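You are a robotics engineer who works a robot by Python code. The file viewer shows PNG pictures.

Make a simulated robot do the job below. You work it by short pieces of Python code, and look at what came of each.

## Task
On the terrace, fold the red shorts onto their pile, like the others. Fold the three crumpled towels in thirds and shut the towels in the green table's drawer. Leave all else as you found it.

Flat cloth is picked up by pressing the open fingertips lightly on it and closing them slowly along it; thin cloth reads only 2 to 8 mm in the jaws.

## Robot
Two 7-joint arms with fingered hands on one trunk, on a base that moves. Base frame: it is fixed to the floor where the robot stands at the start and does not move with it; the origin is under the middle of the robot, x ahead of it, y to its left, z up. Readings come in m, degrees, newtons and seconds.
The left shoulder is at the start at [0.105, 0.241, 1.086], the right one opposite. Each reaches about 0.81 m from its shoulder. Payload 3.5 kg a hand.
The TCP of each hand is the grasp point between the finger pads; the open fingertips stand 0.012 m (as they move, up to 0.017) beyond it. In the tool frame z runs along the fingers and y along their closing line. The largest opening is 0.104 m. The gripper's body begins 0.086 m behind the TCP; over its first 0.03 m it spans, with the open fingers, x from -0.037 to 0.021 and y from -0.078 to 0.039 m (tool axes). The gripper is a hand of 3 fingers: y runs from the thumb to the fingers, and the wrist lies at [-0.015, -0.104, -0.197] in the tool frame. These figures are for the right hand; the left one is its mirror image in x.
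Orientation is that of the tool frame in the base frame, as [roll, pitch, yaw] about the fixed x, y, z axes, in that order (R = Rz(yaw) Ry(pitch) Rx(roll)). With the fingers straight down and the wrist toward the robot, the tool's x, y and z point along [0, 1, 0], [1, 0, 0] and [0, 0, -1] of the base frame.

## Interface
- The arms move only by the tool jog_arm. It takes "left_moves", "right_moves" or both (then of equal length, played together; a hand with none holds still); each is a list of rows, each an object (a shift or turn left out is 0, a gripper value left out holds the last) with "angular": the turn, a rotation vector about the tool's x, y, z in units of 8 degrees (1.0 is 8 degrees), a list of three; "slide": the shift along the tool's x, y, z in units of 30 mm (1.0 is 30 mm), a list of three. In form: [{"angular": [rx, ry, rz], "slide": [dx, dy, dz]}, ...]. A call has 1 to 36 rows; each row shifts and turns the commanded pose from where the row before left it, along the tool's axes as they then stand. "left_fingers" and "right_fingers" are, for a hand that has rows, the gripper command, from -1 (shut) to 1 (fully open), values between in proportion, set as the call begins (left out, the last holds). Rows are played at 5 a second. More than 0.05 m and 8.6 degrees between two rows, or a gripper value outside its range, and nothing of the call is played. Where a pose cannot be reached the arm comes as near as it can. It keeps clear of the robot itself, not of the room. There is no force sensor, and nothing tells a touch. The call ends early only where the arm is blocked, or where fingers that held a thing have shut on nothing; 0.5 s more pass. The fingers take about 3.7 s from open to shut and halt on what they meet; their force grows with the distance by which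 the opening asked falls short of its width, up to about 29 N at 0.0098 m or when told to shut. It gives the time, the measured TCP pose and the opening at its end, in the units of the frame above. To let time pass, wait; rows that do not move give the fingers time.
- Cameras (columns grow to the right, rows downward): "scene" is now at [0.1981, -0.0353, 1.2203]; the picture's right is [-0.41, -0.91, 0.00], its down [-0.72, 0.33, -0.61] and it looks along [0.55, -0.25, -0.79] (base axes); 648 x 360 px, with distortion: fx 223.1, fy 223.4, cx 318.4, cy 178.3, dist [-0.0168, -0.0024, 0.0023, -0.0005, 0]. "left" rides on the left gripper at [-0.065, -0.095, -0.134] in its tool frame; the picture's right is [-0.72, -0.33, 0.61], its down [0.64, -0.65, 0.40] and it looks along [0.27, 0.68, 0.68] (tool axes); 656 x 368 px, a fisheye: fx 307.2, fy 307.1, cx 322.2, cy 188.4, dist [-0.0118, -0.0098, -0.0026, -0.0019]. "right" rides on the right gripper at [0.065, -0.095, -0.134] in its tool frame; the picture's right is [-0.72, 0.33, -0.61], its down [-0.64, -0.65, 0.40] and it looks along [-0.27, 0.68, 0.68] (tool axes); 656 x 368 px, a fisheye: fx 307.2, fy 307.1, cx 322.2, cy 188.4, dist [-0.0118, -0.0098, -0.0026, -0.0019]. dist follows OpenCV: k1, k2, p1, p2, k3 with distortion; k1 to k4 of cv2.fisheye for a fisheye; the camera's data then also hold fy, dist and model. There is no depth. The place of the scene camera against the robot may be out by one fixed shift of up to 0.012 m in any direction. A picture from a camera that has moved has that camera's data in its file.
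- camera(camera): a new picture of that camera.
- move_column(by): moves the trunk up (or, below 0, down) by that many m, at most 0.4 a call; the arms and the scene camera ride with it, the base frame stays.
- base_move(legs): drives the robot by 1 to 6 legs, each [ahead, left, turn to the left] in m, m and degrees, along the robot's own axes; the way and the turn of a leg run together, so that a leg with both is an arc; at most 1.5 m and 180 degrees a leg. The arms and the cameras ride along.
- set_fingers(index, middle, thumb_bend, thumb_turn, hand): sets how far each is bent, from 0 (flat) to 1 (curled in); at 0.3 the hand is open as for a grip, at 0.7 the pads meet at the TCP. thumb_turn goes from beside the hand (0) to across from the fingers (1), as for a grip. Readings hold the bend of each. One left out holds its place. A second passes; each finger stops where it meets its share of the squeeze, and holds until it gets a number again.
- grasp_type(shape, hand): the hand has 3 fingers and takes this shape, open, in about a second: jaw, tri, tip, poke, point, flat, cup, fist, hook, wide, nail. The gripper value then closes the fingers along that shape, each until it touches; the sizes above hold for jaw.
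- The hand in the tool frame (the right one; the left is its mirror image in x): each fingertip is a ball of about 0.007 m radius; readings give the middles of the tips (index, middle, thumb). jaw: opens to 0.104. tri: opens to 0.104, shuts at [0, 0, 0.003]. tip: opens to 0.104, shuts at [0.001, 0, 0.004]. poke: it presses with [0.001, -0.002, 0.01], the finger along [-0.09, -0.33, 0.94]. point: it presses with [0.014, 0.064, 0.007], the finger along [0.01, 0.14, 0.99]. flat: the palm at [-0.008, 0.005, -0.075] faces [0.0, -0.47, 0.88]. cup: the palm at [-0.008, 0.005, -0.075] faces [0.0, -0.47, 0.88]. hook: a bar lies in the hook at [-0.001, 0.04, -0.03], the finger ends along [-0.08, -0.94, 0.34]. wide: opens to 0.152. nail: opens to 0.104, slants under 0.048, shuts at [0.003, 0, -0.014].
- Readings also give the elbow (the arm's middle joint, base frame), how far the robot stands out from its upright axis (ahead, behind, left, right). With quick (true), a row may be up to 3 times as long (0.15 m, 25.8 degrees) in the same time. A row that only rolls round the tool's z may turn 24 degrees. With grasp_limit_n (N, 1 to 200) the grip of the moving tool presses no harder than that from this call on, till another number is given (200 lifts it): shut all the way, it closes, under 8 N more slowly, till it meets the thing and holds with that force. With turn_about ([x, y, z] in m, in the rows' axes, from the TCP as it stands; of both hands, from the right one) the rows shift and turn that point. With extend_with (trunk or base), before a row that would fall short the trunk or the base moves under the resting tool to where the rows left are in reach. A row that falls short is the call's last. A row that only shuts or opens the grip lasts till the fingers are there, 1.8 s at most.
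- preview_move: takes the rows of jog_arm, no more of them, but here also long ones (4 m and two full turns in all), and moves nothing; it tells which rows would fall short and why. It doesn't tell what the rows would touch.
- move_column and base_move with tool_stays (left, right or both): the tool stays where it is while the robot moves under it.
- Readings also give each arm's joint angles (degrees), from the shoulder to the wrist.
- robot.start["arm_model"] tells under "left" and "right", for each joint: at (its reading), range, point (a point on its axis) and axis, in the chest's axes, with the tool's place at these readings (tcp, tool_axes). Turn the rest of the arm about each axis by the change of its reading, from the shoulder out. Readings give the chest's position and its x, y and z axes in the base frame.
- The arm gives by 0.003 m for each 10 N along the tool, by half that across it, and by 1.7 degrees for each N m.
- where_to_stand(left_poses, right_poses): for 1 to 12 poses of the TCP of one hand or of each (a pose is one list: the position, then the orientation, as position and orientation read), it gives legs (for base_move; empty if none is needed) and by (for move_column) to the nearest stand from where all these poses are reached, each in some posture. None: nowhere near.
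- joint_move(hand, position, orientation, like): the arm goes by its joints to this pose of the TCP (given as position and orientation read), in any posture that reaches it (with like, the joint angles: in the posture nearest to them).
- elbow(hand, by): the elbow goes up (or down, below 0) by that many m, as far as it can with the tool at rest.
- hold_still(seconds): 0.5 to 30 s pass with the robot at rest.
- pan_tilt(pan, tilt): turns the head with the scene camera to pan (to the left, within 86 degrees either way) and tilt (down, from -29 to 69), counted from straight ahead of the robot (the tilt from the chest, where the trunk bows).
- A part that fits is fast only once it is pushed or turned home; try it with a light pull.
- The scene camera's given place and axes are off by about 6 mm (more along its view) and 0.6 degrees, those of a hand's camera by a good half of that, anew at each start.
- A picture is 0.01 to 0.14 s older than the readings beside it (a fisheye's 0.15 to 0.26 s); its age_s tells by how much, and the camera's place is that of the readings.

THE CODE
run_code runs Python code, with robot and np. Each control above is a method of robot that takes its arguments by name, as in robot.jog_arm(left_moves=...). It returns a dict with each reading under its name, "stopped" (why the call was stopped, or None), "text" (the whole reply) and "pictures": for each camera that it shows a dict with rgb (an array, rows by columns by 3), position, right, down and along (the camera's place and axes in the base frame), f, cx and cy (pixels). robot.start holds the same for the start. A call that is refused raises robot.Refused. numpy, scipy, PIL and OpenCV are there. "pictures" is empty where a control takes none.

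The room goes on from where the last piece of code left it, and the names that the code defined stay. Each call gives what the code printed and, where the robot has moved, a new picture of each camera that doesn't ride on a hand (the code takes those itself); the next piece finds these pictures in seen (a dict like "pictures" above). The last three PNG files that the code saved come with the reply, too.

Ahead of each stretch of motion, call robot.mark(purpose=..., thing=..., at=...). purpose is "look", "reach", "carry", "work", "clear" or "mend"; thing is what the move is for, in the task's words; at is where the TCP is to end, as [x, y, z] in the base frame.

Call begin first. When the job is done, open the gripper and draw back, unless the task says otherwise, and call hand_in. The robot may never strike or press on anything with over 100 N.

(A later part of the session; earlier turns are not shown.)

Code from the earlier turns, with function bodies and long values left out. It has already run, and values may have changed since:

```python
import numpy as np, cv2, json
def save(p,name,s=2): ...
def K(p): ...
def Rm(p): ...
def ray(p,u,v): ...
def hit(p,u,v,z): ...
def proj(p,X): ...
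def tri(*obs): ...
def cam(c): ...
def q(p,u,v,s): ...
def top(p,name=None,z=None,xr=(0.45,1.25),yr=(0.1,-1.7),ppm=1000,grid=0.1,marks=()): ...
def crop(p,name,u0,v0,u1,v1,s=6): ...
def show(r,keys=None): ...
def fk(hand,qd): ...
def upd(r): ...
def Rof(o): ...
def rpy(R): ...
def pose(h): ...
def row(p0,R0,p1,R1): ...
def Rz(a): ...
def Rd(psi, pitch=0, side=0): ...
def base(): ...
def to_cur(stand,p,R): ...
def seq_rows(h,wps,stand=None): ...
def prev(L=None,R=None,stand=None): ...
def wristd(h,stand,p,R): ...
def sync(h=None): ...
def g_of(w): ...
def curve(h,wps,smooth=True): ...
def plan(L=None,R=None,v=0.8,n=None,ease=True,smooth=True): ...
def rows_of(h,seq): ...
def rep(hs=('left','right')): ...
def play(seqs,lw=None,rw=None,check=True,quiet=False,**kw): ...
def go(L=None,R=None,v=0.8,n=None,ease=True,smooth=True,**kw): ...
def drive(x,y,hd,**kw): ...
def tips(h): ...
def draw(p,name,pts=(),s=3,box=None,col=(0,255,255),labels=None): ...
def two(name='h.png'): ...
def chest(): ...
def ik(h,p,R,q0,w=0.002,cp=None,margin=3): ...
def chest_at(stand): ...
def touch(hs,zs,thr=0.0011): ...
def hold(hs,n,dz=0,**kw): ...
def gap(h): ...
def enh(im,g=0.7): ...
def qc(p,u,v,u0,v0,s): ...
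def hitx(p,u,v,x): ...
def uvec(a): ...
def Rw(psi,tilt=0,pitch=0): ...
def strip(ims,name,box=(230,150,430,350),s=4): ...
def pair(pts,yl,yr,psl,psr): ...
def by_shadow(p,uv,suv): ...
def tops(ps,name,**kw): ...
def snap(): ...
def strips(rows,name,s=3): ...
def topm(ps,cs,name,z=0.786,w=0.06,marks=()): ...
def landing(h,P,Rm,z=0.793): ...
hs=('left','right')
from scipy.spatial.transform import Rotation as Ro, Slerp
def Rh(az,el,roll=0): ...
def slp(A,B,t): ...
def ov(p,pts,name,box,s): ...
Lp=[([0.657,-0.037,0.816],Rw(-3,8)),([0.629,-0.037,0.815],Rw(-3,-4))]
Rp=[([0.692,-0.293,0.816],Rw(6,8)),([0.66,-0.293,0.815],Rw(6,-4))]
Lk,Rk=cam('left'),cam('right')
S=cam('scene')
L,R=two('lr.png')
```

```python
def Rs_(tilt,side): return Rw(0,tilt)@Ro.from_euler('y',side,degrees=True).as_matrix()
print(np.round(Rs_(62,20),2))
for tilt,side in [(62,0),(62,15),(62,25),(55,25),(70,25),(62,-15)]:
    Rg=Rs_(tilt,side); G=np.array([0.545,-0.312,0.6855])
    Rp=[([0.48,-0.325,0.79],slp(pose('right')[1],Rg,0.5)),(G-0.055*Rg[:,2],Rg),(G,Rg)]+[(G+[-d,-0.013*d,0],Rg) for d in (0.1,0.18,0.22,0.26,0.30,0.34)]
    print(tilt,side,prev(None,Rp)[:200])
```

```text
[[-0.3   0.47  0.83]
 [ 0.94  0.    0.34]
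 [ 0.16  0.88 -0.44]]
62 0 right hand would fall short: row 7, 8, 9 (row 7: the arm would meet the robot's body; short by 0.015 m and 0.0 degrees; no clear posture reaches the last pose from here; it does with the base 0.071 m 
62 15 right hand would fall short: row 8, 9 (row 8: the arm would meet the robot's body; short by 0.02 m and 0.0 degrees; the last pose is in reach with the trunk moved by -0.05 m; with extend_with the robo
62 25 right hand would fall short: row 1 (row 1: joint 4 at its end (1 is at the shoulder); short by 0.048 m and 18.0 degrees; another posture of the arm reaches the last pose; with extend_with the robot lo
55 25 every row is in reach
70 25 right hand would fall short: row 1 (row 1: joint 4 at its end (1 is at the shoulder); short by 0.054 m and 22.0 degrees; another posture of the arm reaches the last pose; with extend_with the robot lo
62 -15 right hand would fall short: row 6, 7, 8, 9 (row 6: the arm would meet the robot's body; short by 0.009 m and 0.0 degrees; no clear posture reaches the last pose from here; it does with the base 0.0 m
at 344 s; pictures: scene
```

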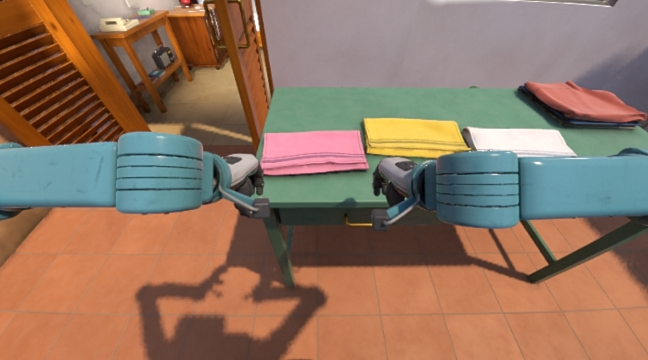

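```python
Rg=Rs_(61,22); G=np.array([0.5445,-0.313,0.686]); Rc=pose('right')[1]
Rp=[([0.487,-0.32,0.80],slp(Rc,Rg,0.2)),([0.485,-0.33,0.745],slp(Rc,Rg,0.6)),(G-0.045*Rg[:,2],Rg)]
r=go(R=Rp,v=0.7,rw=0.03)
L,R=two('lr.png')
print(tips('right'))
bar=[(0.5425,y,0.687) for y in (-0.28,-0.312,-0.345)]
ov(R,bar,'a.png',(180,130,420,340),5); ov(L,bar,'b.png',(490,40,620,160),9)
```

```text
right [ 0.5077 -0.3293  0.7064] [117.1, -10.7, 109.7] w 0.029 err mm [-0.3  0.6  0.2] elbow [0.267, -0.617, 0.8931] q [51.7, 43.8, -108.7, 98.3, -81.4, -78.3, 144.0]
[[ 0.52020958 -0.32207078  0.72555173]
 [ 0.52506404 -0.33802409  0.72213913]
 [ 0.49935662 -0.32846909  0.68575932]]
at 346 s; pictures: scene, lr.png, a.png, b.png
```

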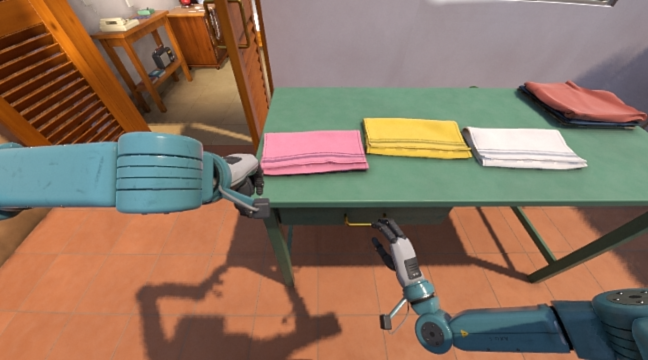

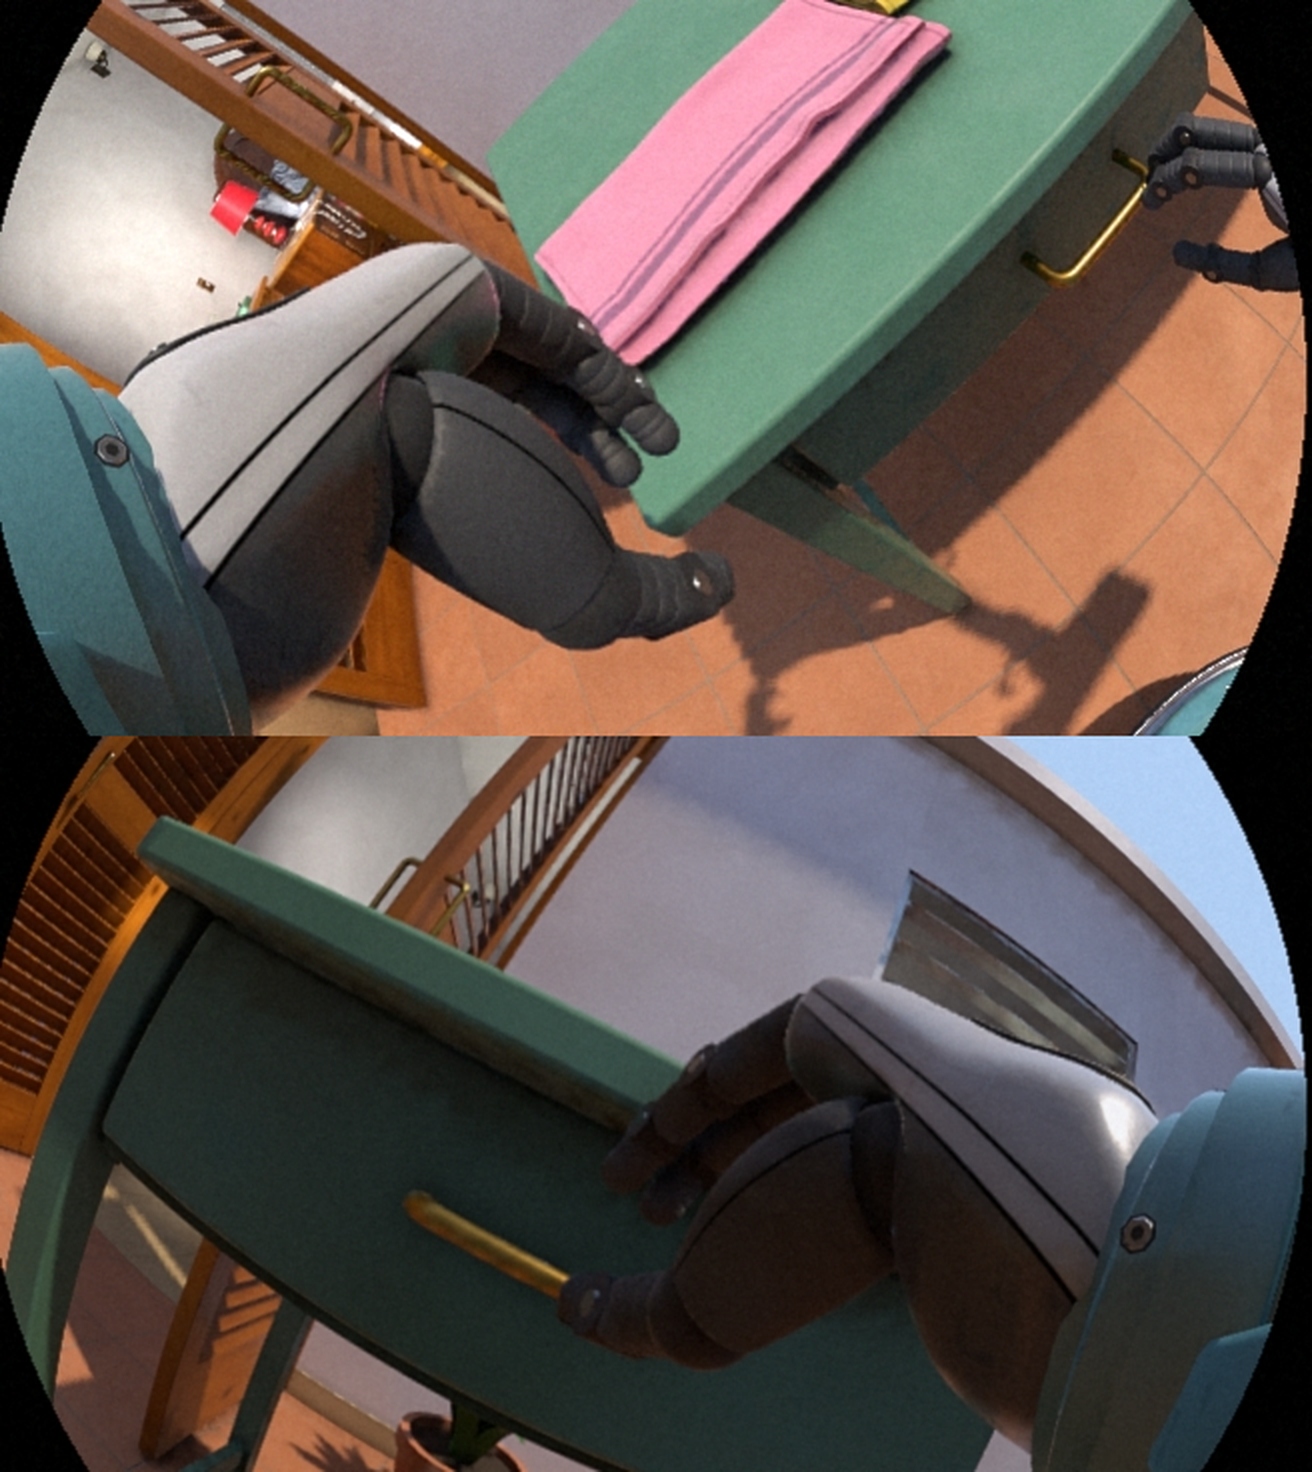

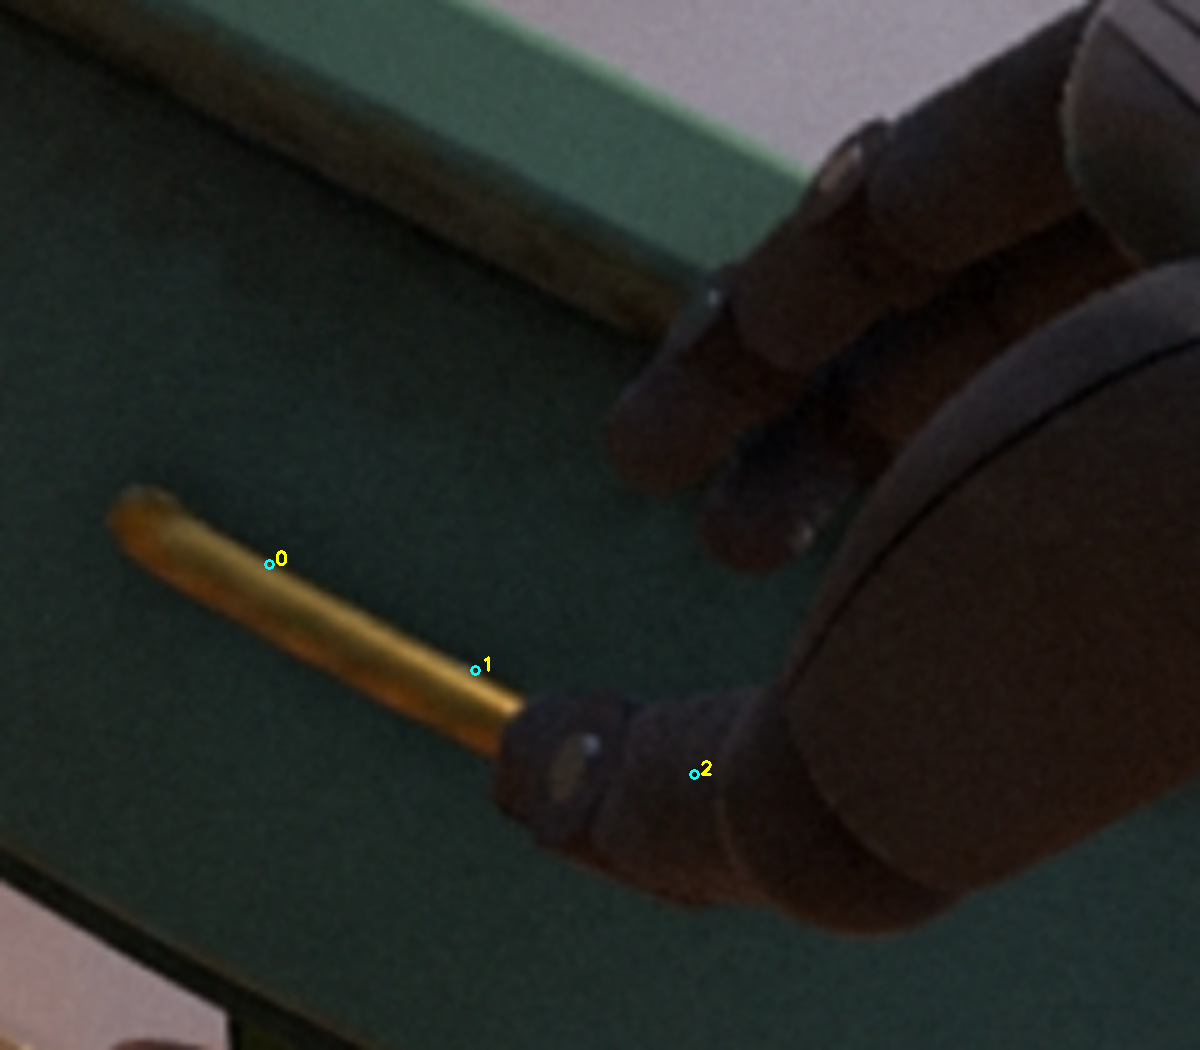

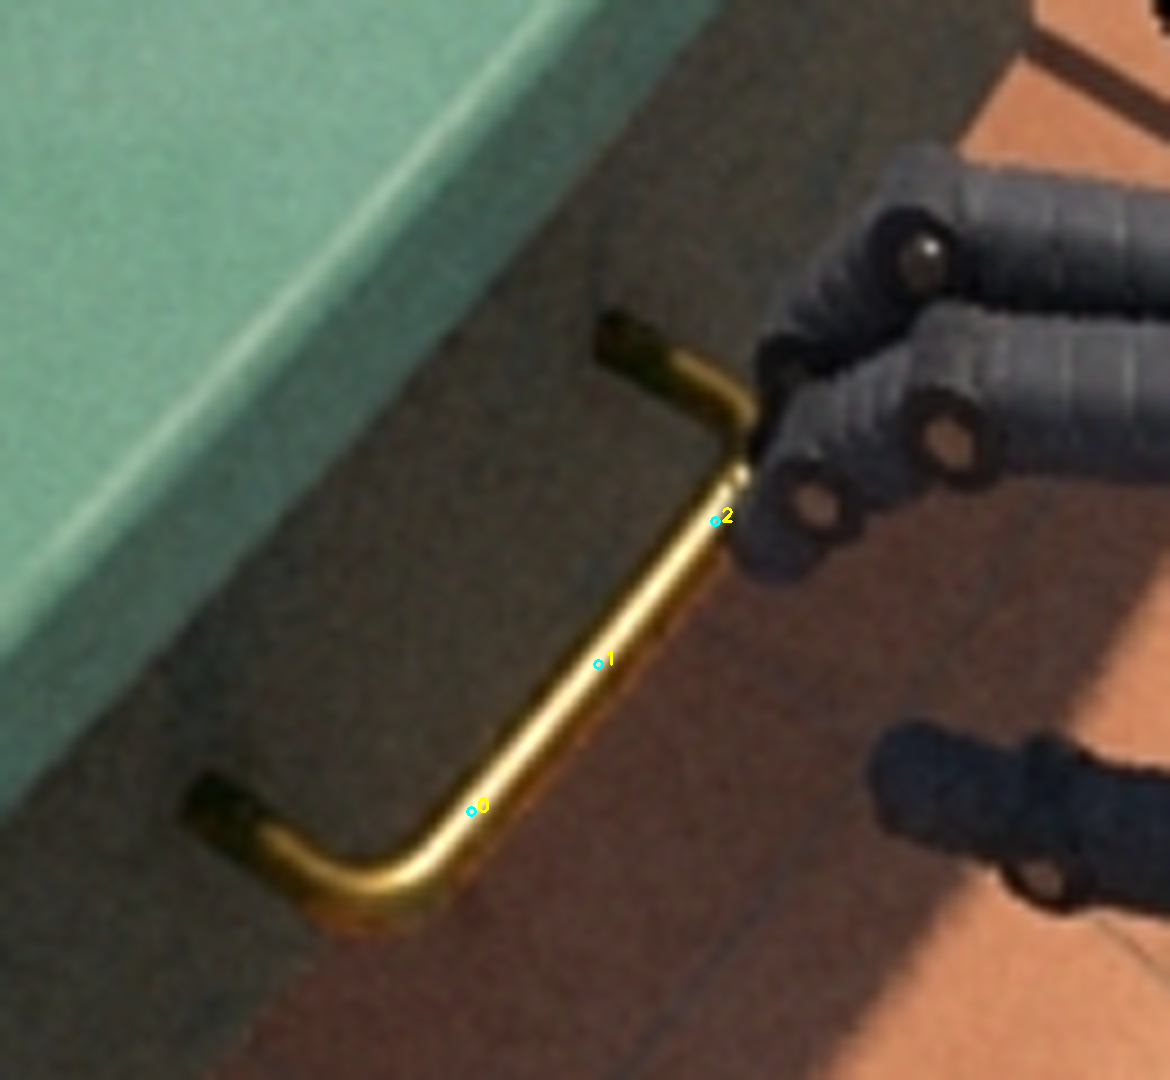

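```python
G=np.array([0.5462,-0.313,0.682])
robot.mark(purpose='reach',thing='drawer',at=list(G))
r=go(R=[(G-0.02*Rg[:,2],Rg),(G,Rg)],v=0.35)
L,R=two('lr0.png')
r=hold(('right',),5,rw=0)
print(gap('right'),tips('right'))
L,R=two('lr.png')
```

```text
right [ 0.5461 -0.3134  0.6818] [117.2, -10.7, 109.5] w 0.029 err mm [-0.1 -0.4 -0.2] elbow [0.282, -0.587, 0.878] q [52.0, 36.8, -106.4, 86.4, -79.9, -75.0, 148.8]
right [ 0.5464 -0.3136  0.6778] [117.1, -10.6, 109.4] w 0.0015 err mm [ 0.2 -0.6 -4.2] elbow [0.281, -0.584, 0.876] q [51.7, 36.3, -106.4, 85.4, -80.1, -75.3, 149.2]
0.0059 [[ 0.54672261 -0.30865656  0.68118206]
 [ 0.54932822 -0.32355459  0.67500148]
 [ 0.54480722 -0.31311715  0.67308302]]
at 350 s; pictures: scene, lr0.png, lr.png
```

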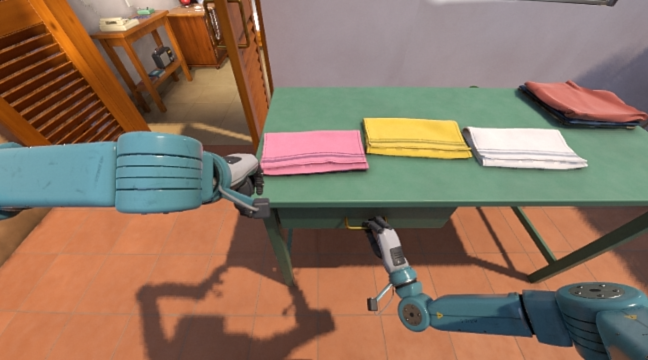

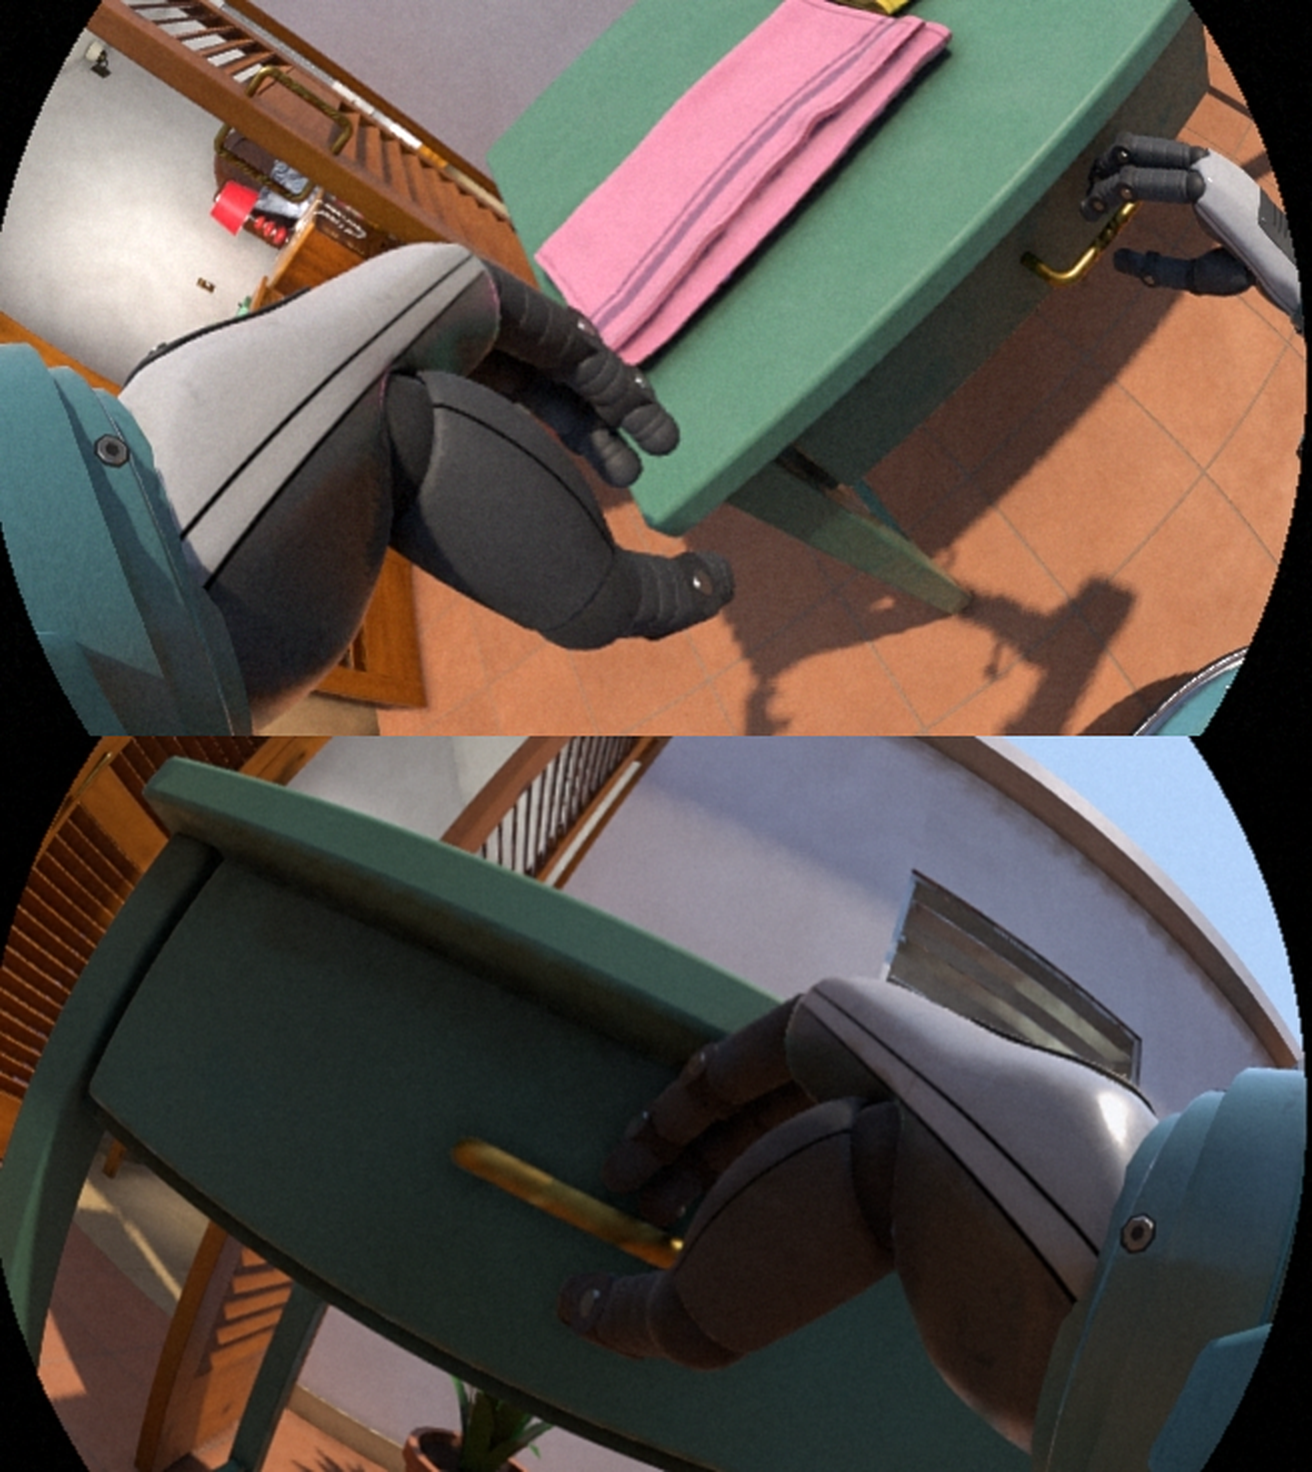

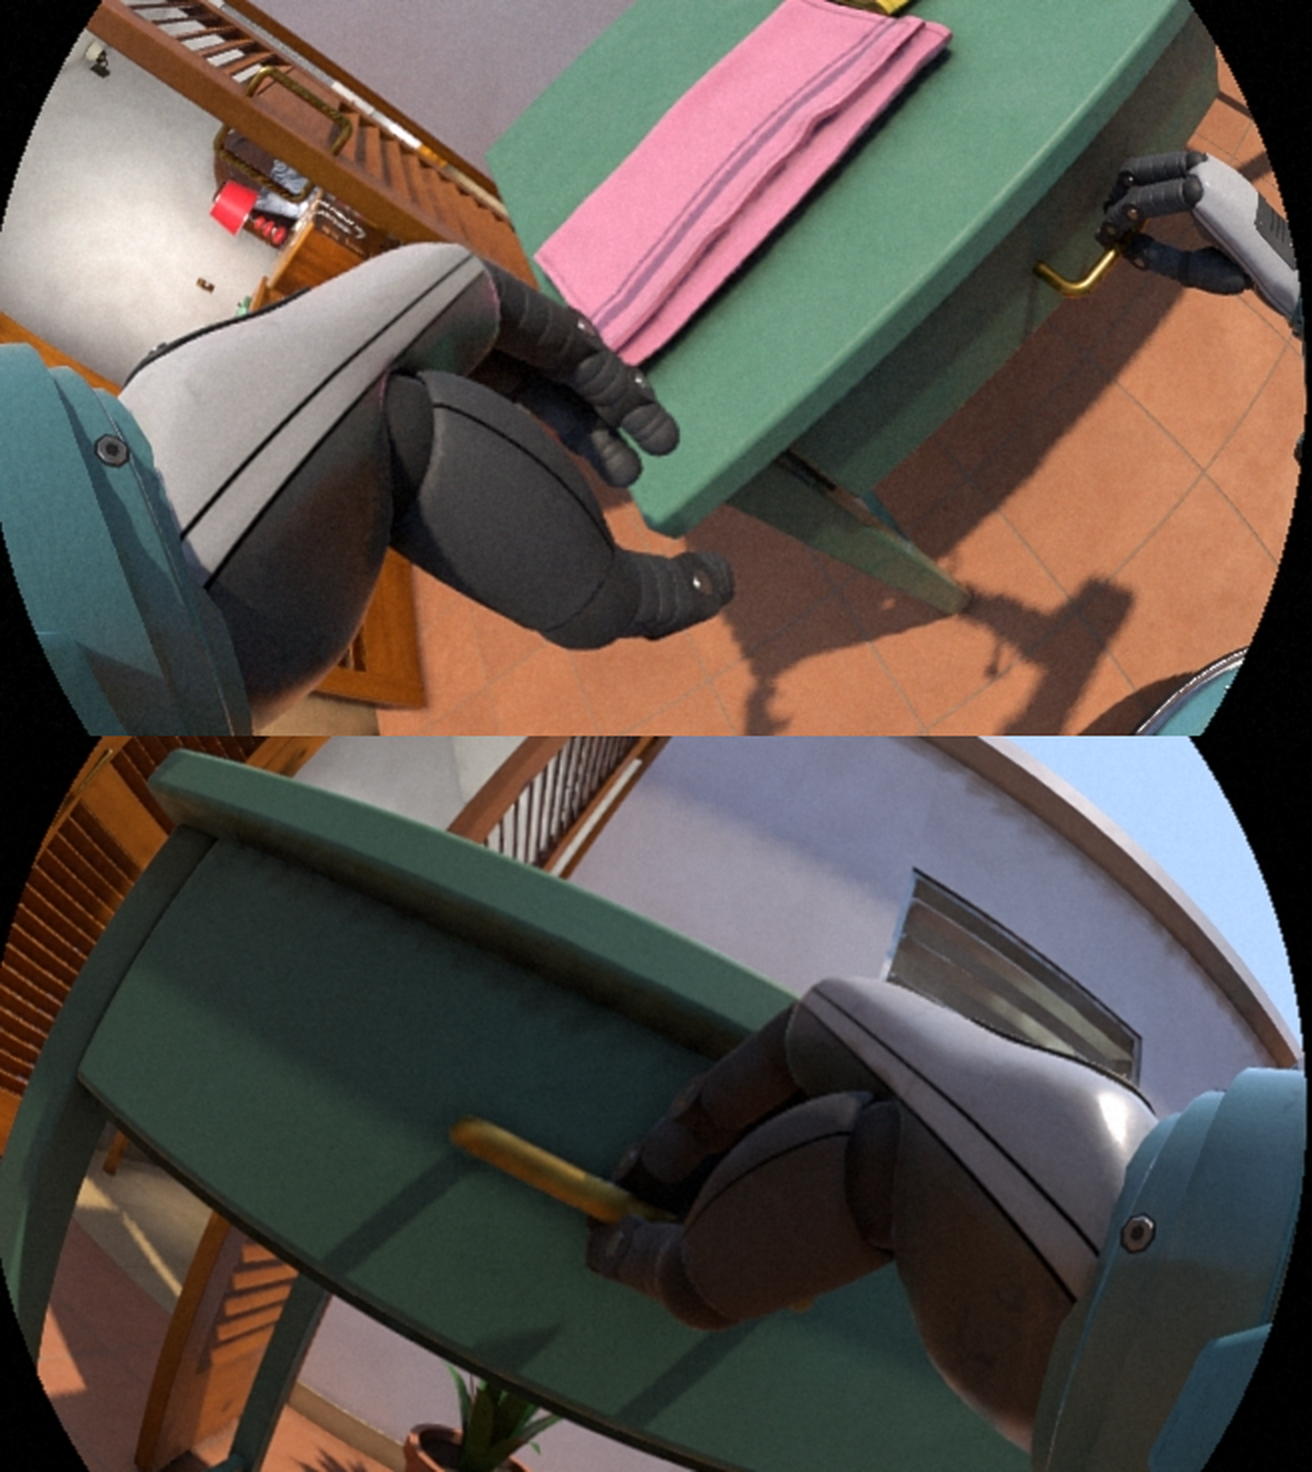

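```python
G=np.array([0.5462,-0.3135,0.677])
robot.mark(purpose='work',thing='drawer',at=[0.335,-0.316,0.677])
r=go(R=[(G+[-0.015,0,0],Rg),(G+[-0.21,-0.0027,0],Rg)],v=0.45)
print(gap('right'))
S=cam('scene'); save(S,'s.png',2)
L,R=two('lr.png')
```

```text
right [ 0.3374 -0.3164  0.6764] [117.0, -10.7, 109.4] w 0.0 err mm [ 1.2 -0.2 -0.6] elbow [0.201, -0.606, 0.851] q [34.0, 40.7, -117.0, 100.2, -95.0, -96.9, 134.7]
0.0054
at 353 s; pictures: scene, s.png, lr.png
```

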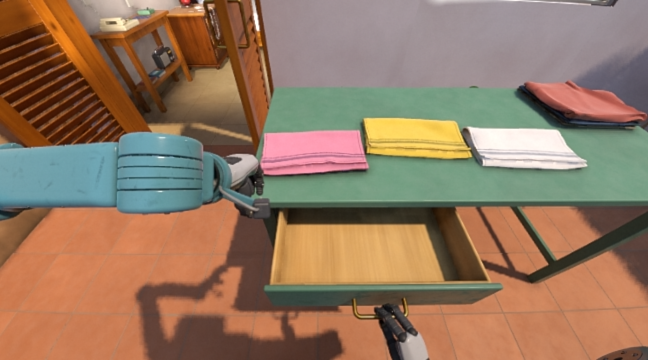

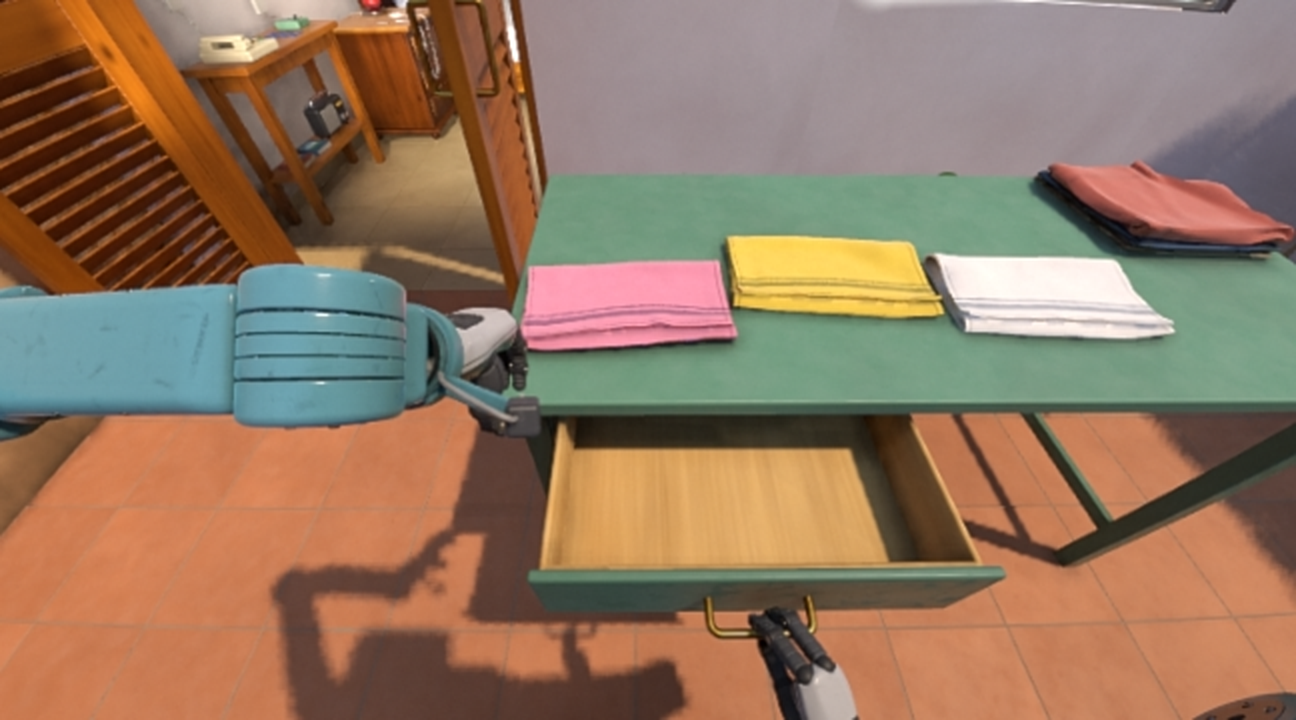

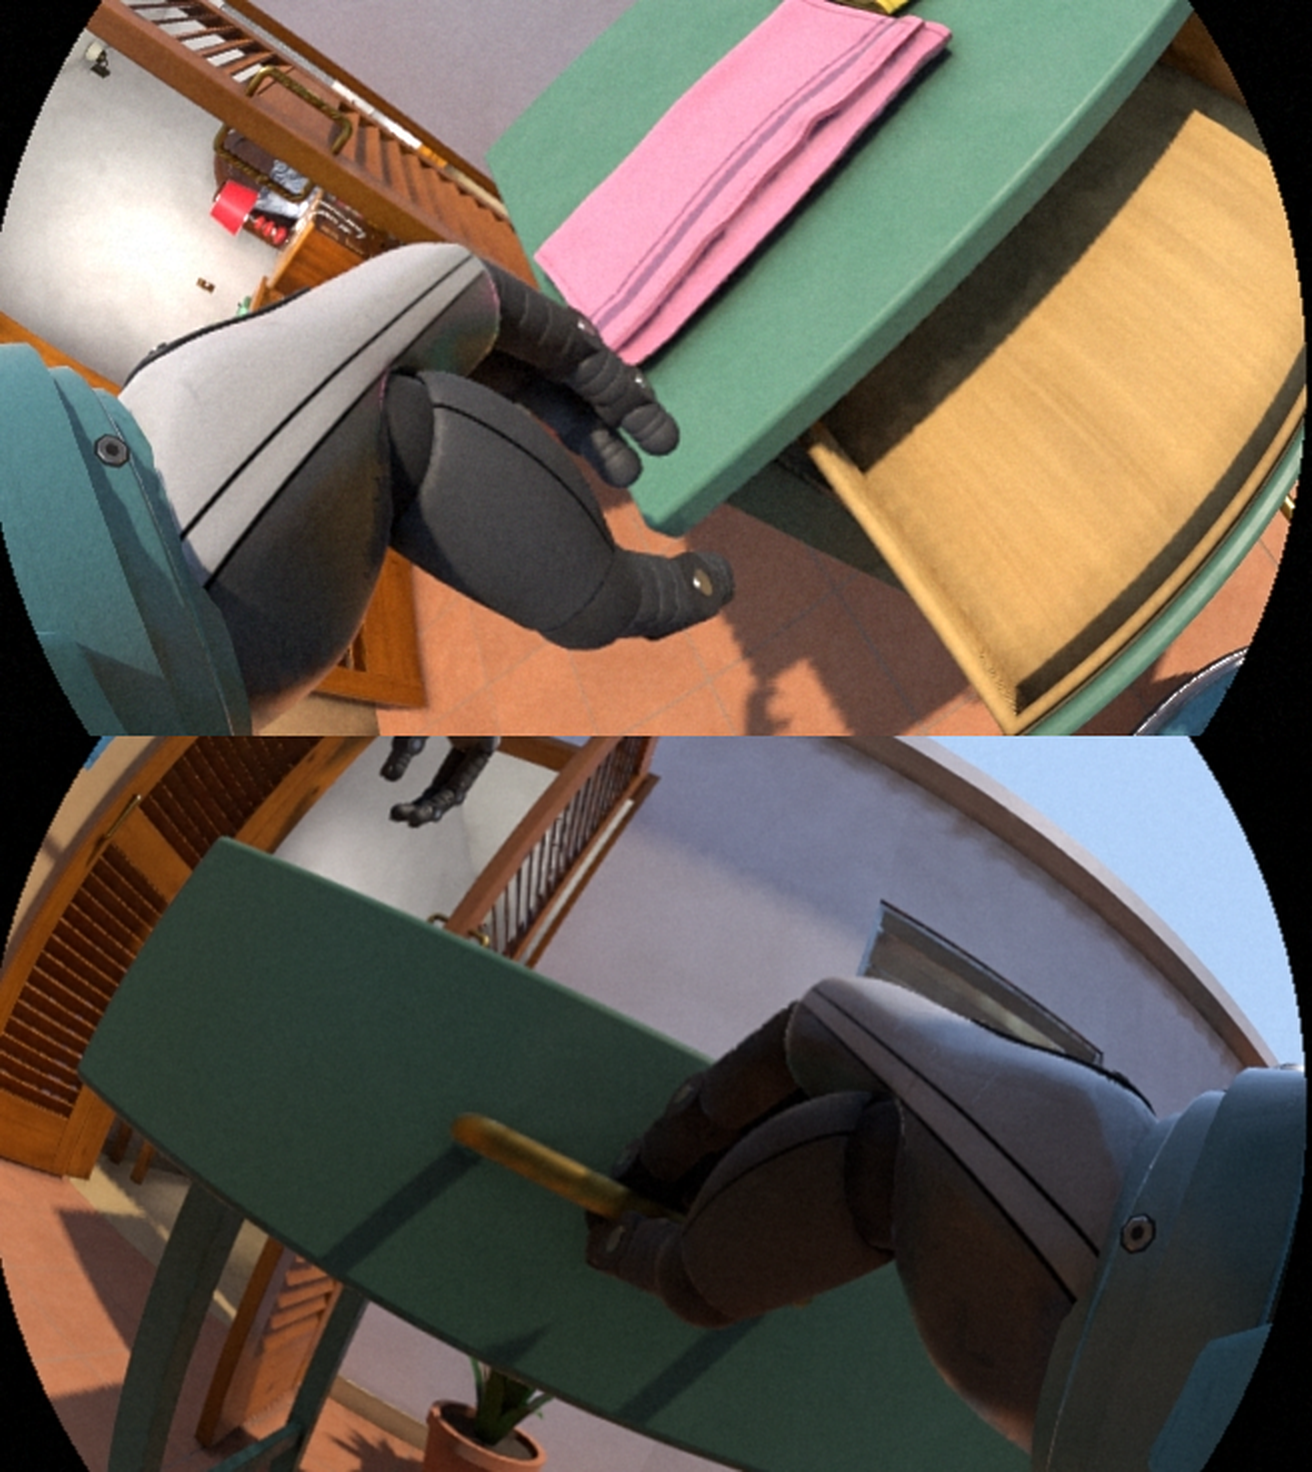

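```python
print('sun patch far right',tri(q(S,851,448,2),q(L,1196,110,2)))
print('sun patch far left',tri(q(S,574,448,2),q(L,866,472,2)))
print('left wall top front',tri(q(S,544,566,2),q(L,1012,722,2)))
for z in (0.72,0.73,0.74):
    print(z,'walls',np.round(hit(S,544/2,560/2,z),3),np.round(hit(S,560/2,420/2,z),3),np.round(hit(S,975/2,560/2,z),3),np.round(hit(S,912/2,420/2,z),3))
print('front top',np.round(hit(S,530/2,573/2,0.745),3),np.round(hit(S,1003/2,570/2,0.745),3))
for z in (0.62,0.63,0.64):
    print(z,'floor',np.round(hit(S,553/2,560/2,z),3),np.round(hit(S,922/2,558/2,z),3),np.round(hit(S,870/2,420/2,z),3),np.round(hit(S,577/2,420/2,z),3))
crop(S,'a.png',250,190,520,330,5)
```

```text
sun patch far right (array([ 0.5833, -0.5132,  0.6237]), [0.0041, 0.0041])
sun patch far left (array([ 0.5607, -0.092 ,  0.6599]), [0.0037, 0.0037])
left wall top front (array([ 0.3774, -0.0886,  0.7416]), [0.0021, 0.0021])
0.72 walls [ 0.39  -0.086  0.72 ] [ 0.571 -0.082  0.72 ] [ 0.392 -0.557  0.72 ] [ 0.574 -0.561  0.72 ]
0.73 walls [ 0.387 -0.088  0.73 ] [ 0.564 -0.084  0.73 ] [ 0.389 -0.55   0.73 ] [ 0.567 -0.553  0.73 ]
0.74 walls [ 0.384 -0.09   0.74 ] [ 0.557 -0.086  0.74 ] [ 0.385 -0.543  0.74 ] [ 0.561 -0.546  0.74 ]
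front top [ 0.37  -0.079  0.745] [ 0.374 -0.564  0.745]
0.62 floor [ 0.421 -0.078  0.62 ] [ 0.426 -0.561  0.62 ] [ 0.641 -0.565  0.62 ] [ 0.638 -0.088  0.62 ]
0.63 floor [ 0.418 -0.08   0.63 ] [ 0.423 -0.555  0.63 ] [ 0.634 -0.559  0.63 ] [ 0.631 -0.09   0.63 ]
0.64 floor [ 0.415 -0.081  0.64 ] [ 0.419 -0.548  0.64 ] [ 0.628 -0.552  0.64 ] [ 0.624 -0.091  0.64 ]
at 353 s; pictures: a.png
```

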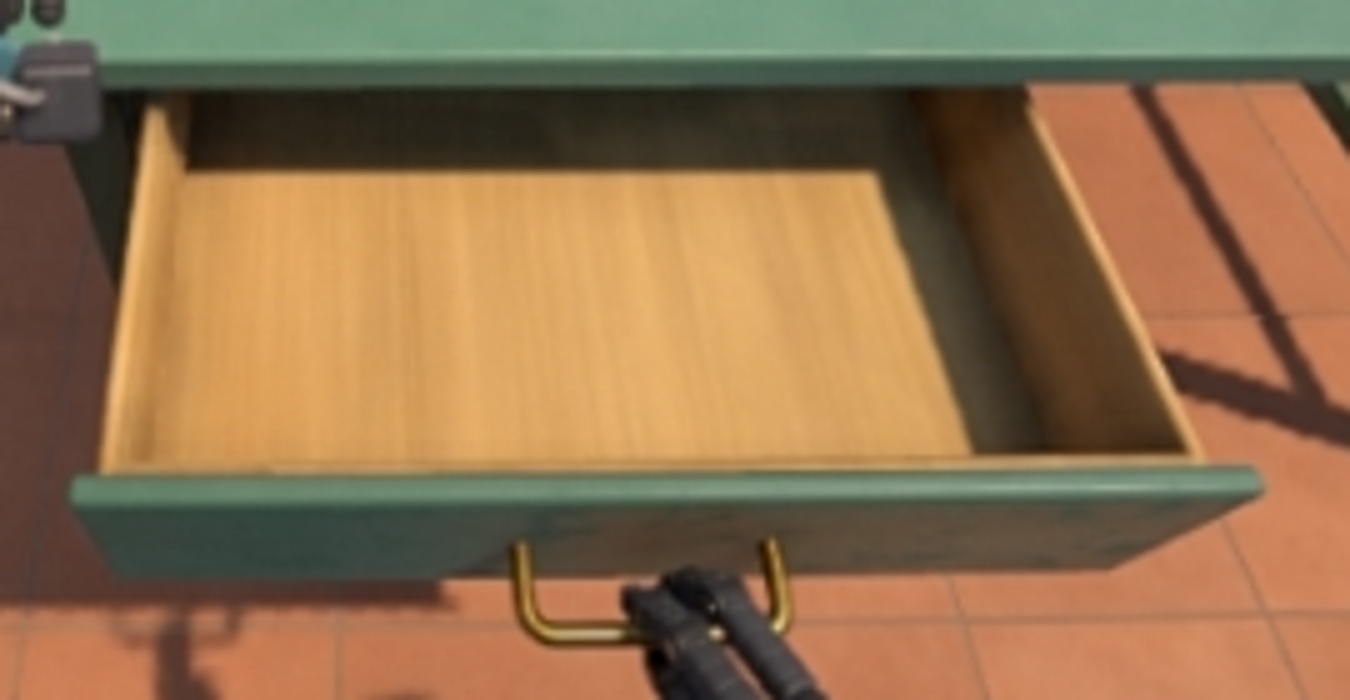

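```python
robot.mark(purpose='work',thing='drawer',at=[0.266,-0.317,0.677])
for d in (0.229,0.247,0.264,0.28):
    r=go(R=[(G+[-d,-0.013*d,0],Rg)],n=2,ease=False)
    e=pose('right')[0][0]-(G[0]-d)
    if r is None or r['stopped'] or e>0.004:
        print('stop',d,e,r and r['stopped']); break
S=cam('scene'); save(S,'s.png',2)
L,R=two('lr.png')
```

```text
right [ 0.3188 -0.3164  0.6759] [117.1, -10.7, 109.4] w 0.0 err mm [ 1.6  0.1 -1.1] elbow [0.183, -0.6079, 0.848] q [29.5, 41.4, -114.2, 100.2, -98.5, -96.4, 133.9]
right [ 0.3007 -0.3173  0.6758] [117.0, -10.7, 109.5] w 0.0 err mm [ 1.5 -0.6 -1.2] elbow [0.174, -0.608, 0.845] q [27.4, 41.2, -114.8, 99.9, -100.3, -98.0, 133.1]
right [ 0.284  -0.3173  0.6758] [117.0, -10.7, 109.4] w 0.0 err mm [ 1.8 -0.4 -1.2] elbow [0.165, -0.606, 0.843] q [25.3, 40.8, -115.2, 99.4, -101.9, -99.5, 132.2]
right [ 0.2675 -0.3177  0.6758] [117.0, -10.7, 109.5] w 0.0 err mm [ 1.3 -0.6 -1.2] elbow [0.149, -0.608, 0.842] q [21.3, 41.2, -112.8, 98.8, -104.9, -99.1, 132.1]
at 356 s; pictures: scene, s.png, lr.png
```

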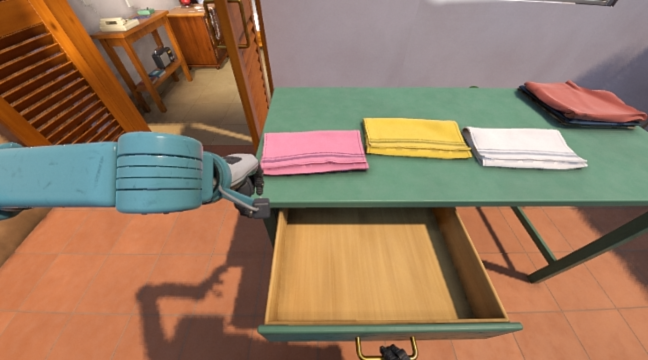

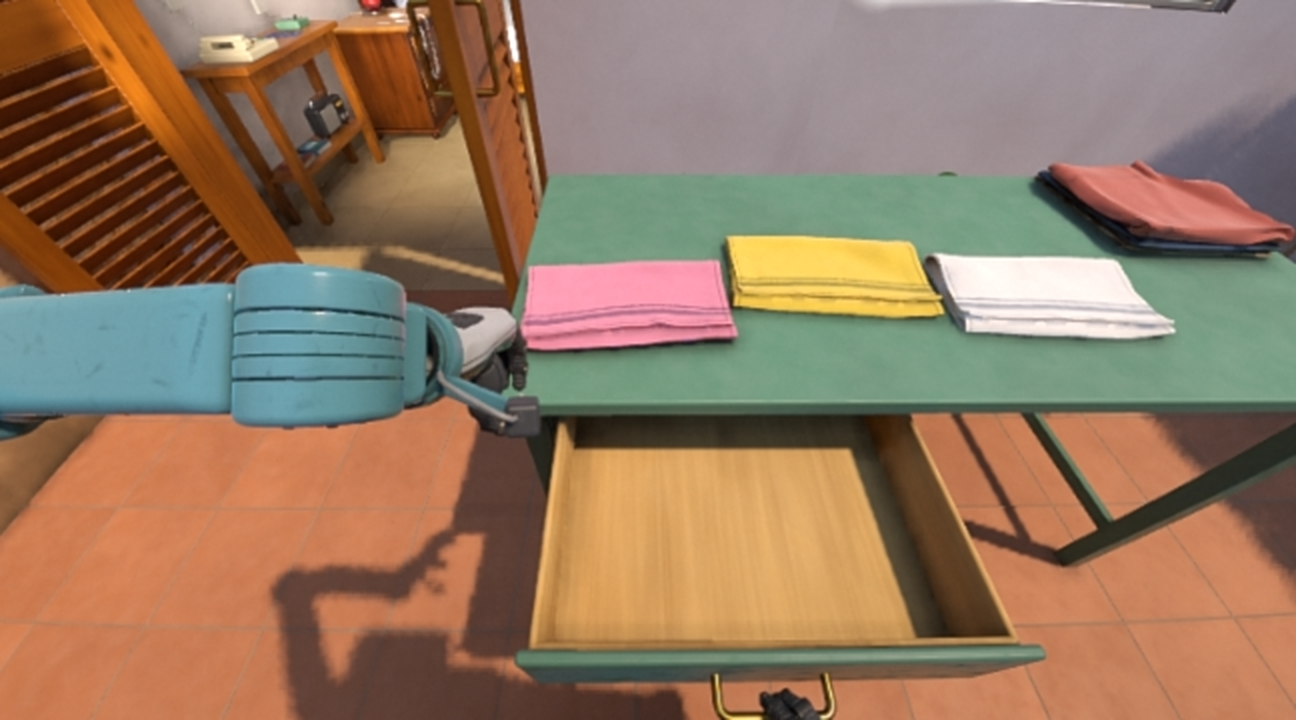

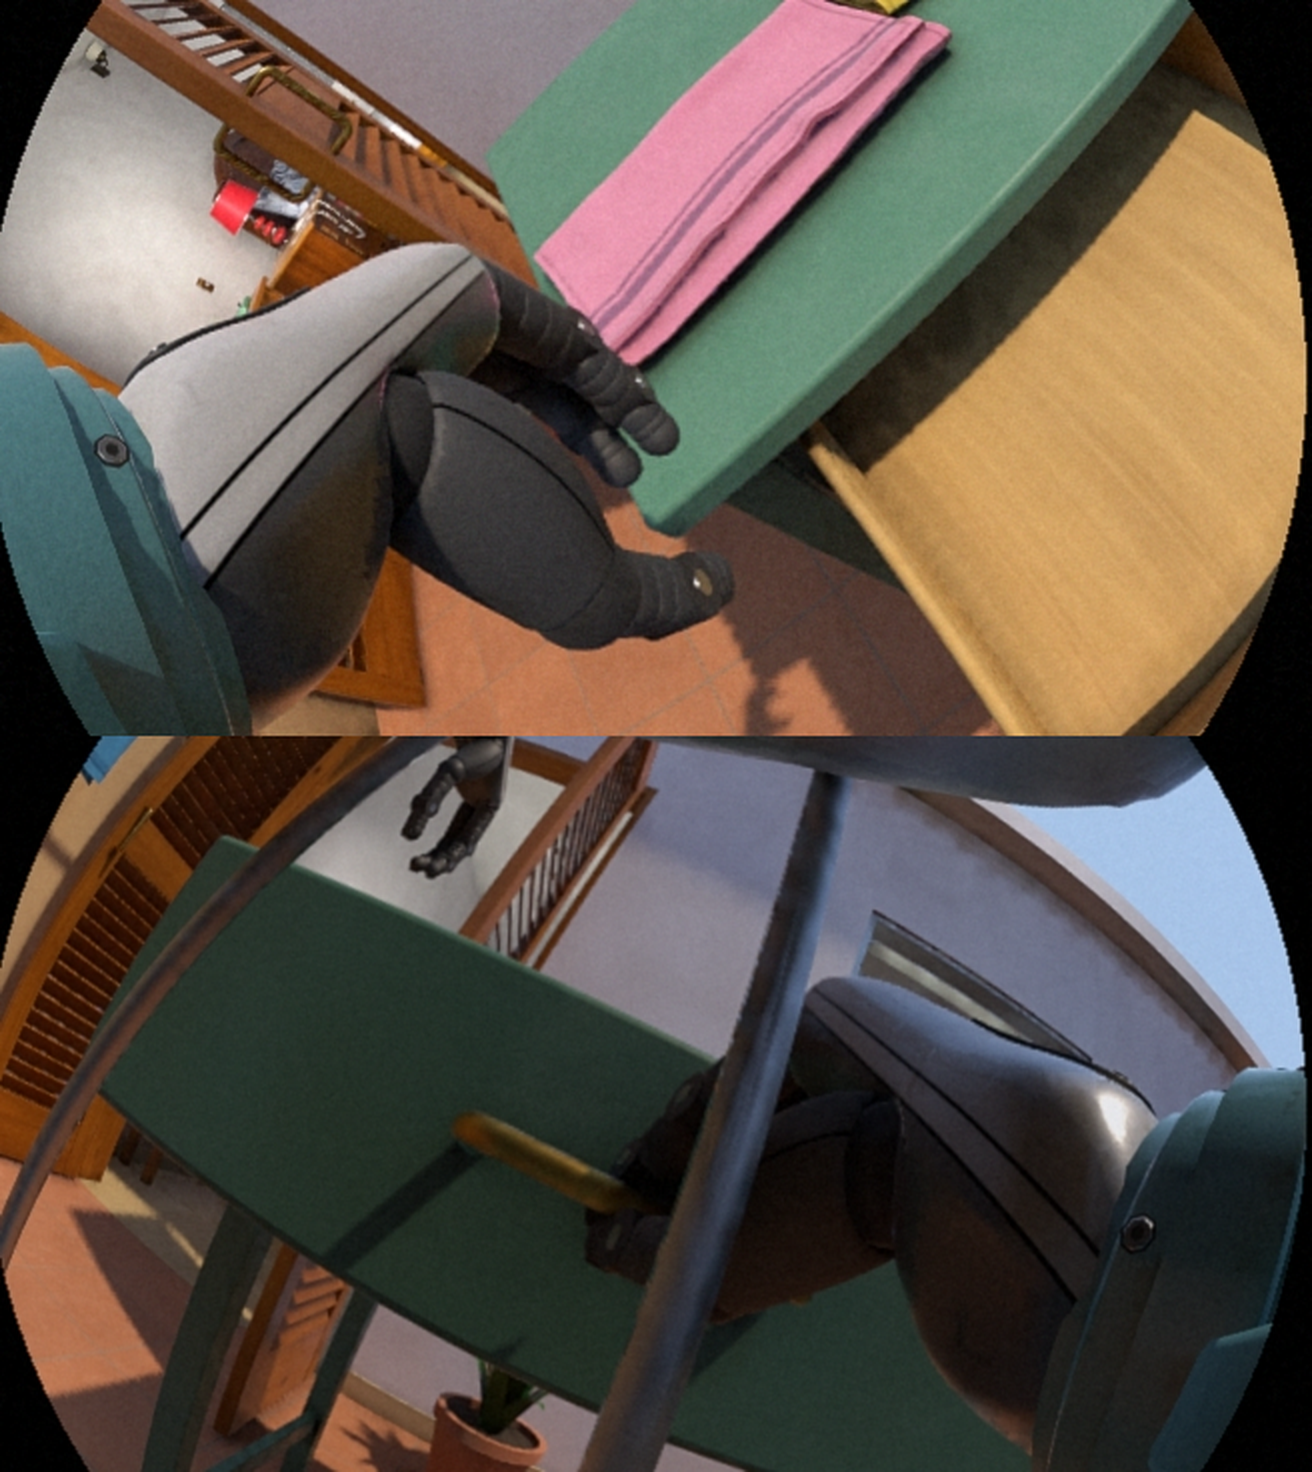

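```python
P0=np.array(pose('right')[0]); 
PL=np.array([0.658,-0.050]); PR=np.array([0.676,-0.283]); RL=Rd(3,4); RR=Rd(5,4)
Rp=[(P0-0.028*Rg[:,2],Rg),([0.245,-0.335,0.745],Rg),([0.265,-0.345,0.79],Rg),([0.33,-0.35,0.80],Rs_(58,22)),([0.43,-0.34,0.815],Rs_(50,18)),([0.54,-0.31,0.84],Rs_(24,8)),([0.64,-0.288,0.85],RR),([PR[0],PR[1],0.83],RR)]
print(prev(None,Rp))
```

```text
every row is in reach
at 356 s; pictures: scene
```

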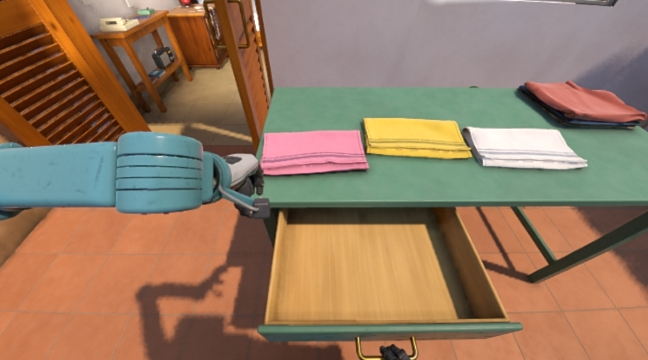

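```python
robot.mark(purpose='clear',thing='drawer',at=[0.234,-0.331,0.69])
A=np.array([0.234,-0.331,0.691])
r=go(R=[(P0+[-0.003,0,0.002],Rg),(P0+[-0.014,-0.003,0.006],Rg),(A,Rg)],n=8,rw=0.03)
robot.mark(purpose='reach',thing='pink towel',at=[0.676,-0.283,0.795])
Rp=[([0.238,-0.335,0.745],Rg),([0.262,-0.345,0.792],Rg),([0.33,-0.35,0.803],Rs_(58,22)),([0.43,-0.34,0.817],Rs_(50,18)),([0.54,-0.31,0.845],Rs_(24,8)),([0.635,-0.288,0.855],RR),([PR[0]-0.003,PR[1],0.835],RR)]
pl0,Rl0=pose('left')[:2]
Lp=[(np.array(pl0)+(np.array([PL[0]-0.003,PL[1],0.835])-pl0)*np.array([t,t,t**3]),slp(Rl0,RL,t)) for t in (0.03,0.08,0.16,0.35,0.6,0.87,1.0)]
r=go(L=Lp,R=Rp,v=0.9,lw=0.064,rw=0.064)
S=cam('scene'); save(S,'s.png',2)
L,R=two('lr.png')
ml=landing('left',PL,RL); mr=landing('right',PR,RR)
topm([L,R],[PL,PR],'tm.png',0.795,0.07,[m[:2] for m in ml+mr])
```

```text
right [ 0.2346 -0.3302  0.691 ] [117.2, -10.7, 109.6] w 0.029 err mm [0.6 0.8 0. ] elbow [0.125, -0.622, 0.852] q [15.4, 44.6, -110.9, 101.4, -110.6, -99.7, 130.7]
left [ 0.6548 -0.0491  0.8341] [176.0, 0.1, 92.9] w 0.0631 err mm [-0.2  0.9 -0.9] elbow [0.384, 0.195, 1.024] q [89.8, 33.3, -82.7, 97.3, 40.2, -75.1, 70.6]
right [ 0.6735 -0.2823  0.8351] [175.8, -0.1, 95.1] w 0.0653 err mm [0.5 0.7 0.1] elbow [0.398, -0.537, 1.002] q [85.0, 26.5, -74.9, 90.2, 38.6, -73.3, 59.1]
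at 363 s; pictures: scene, s.png, lr.png, tm.png
```

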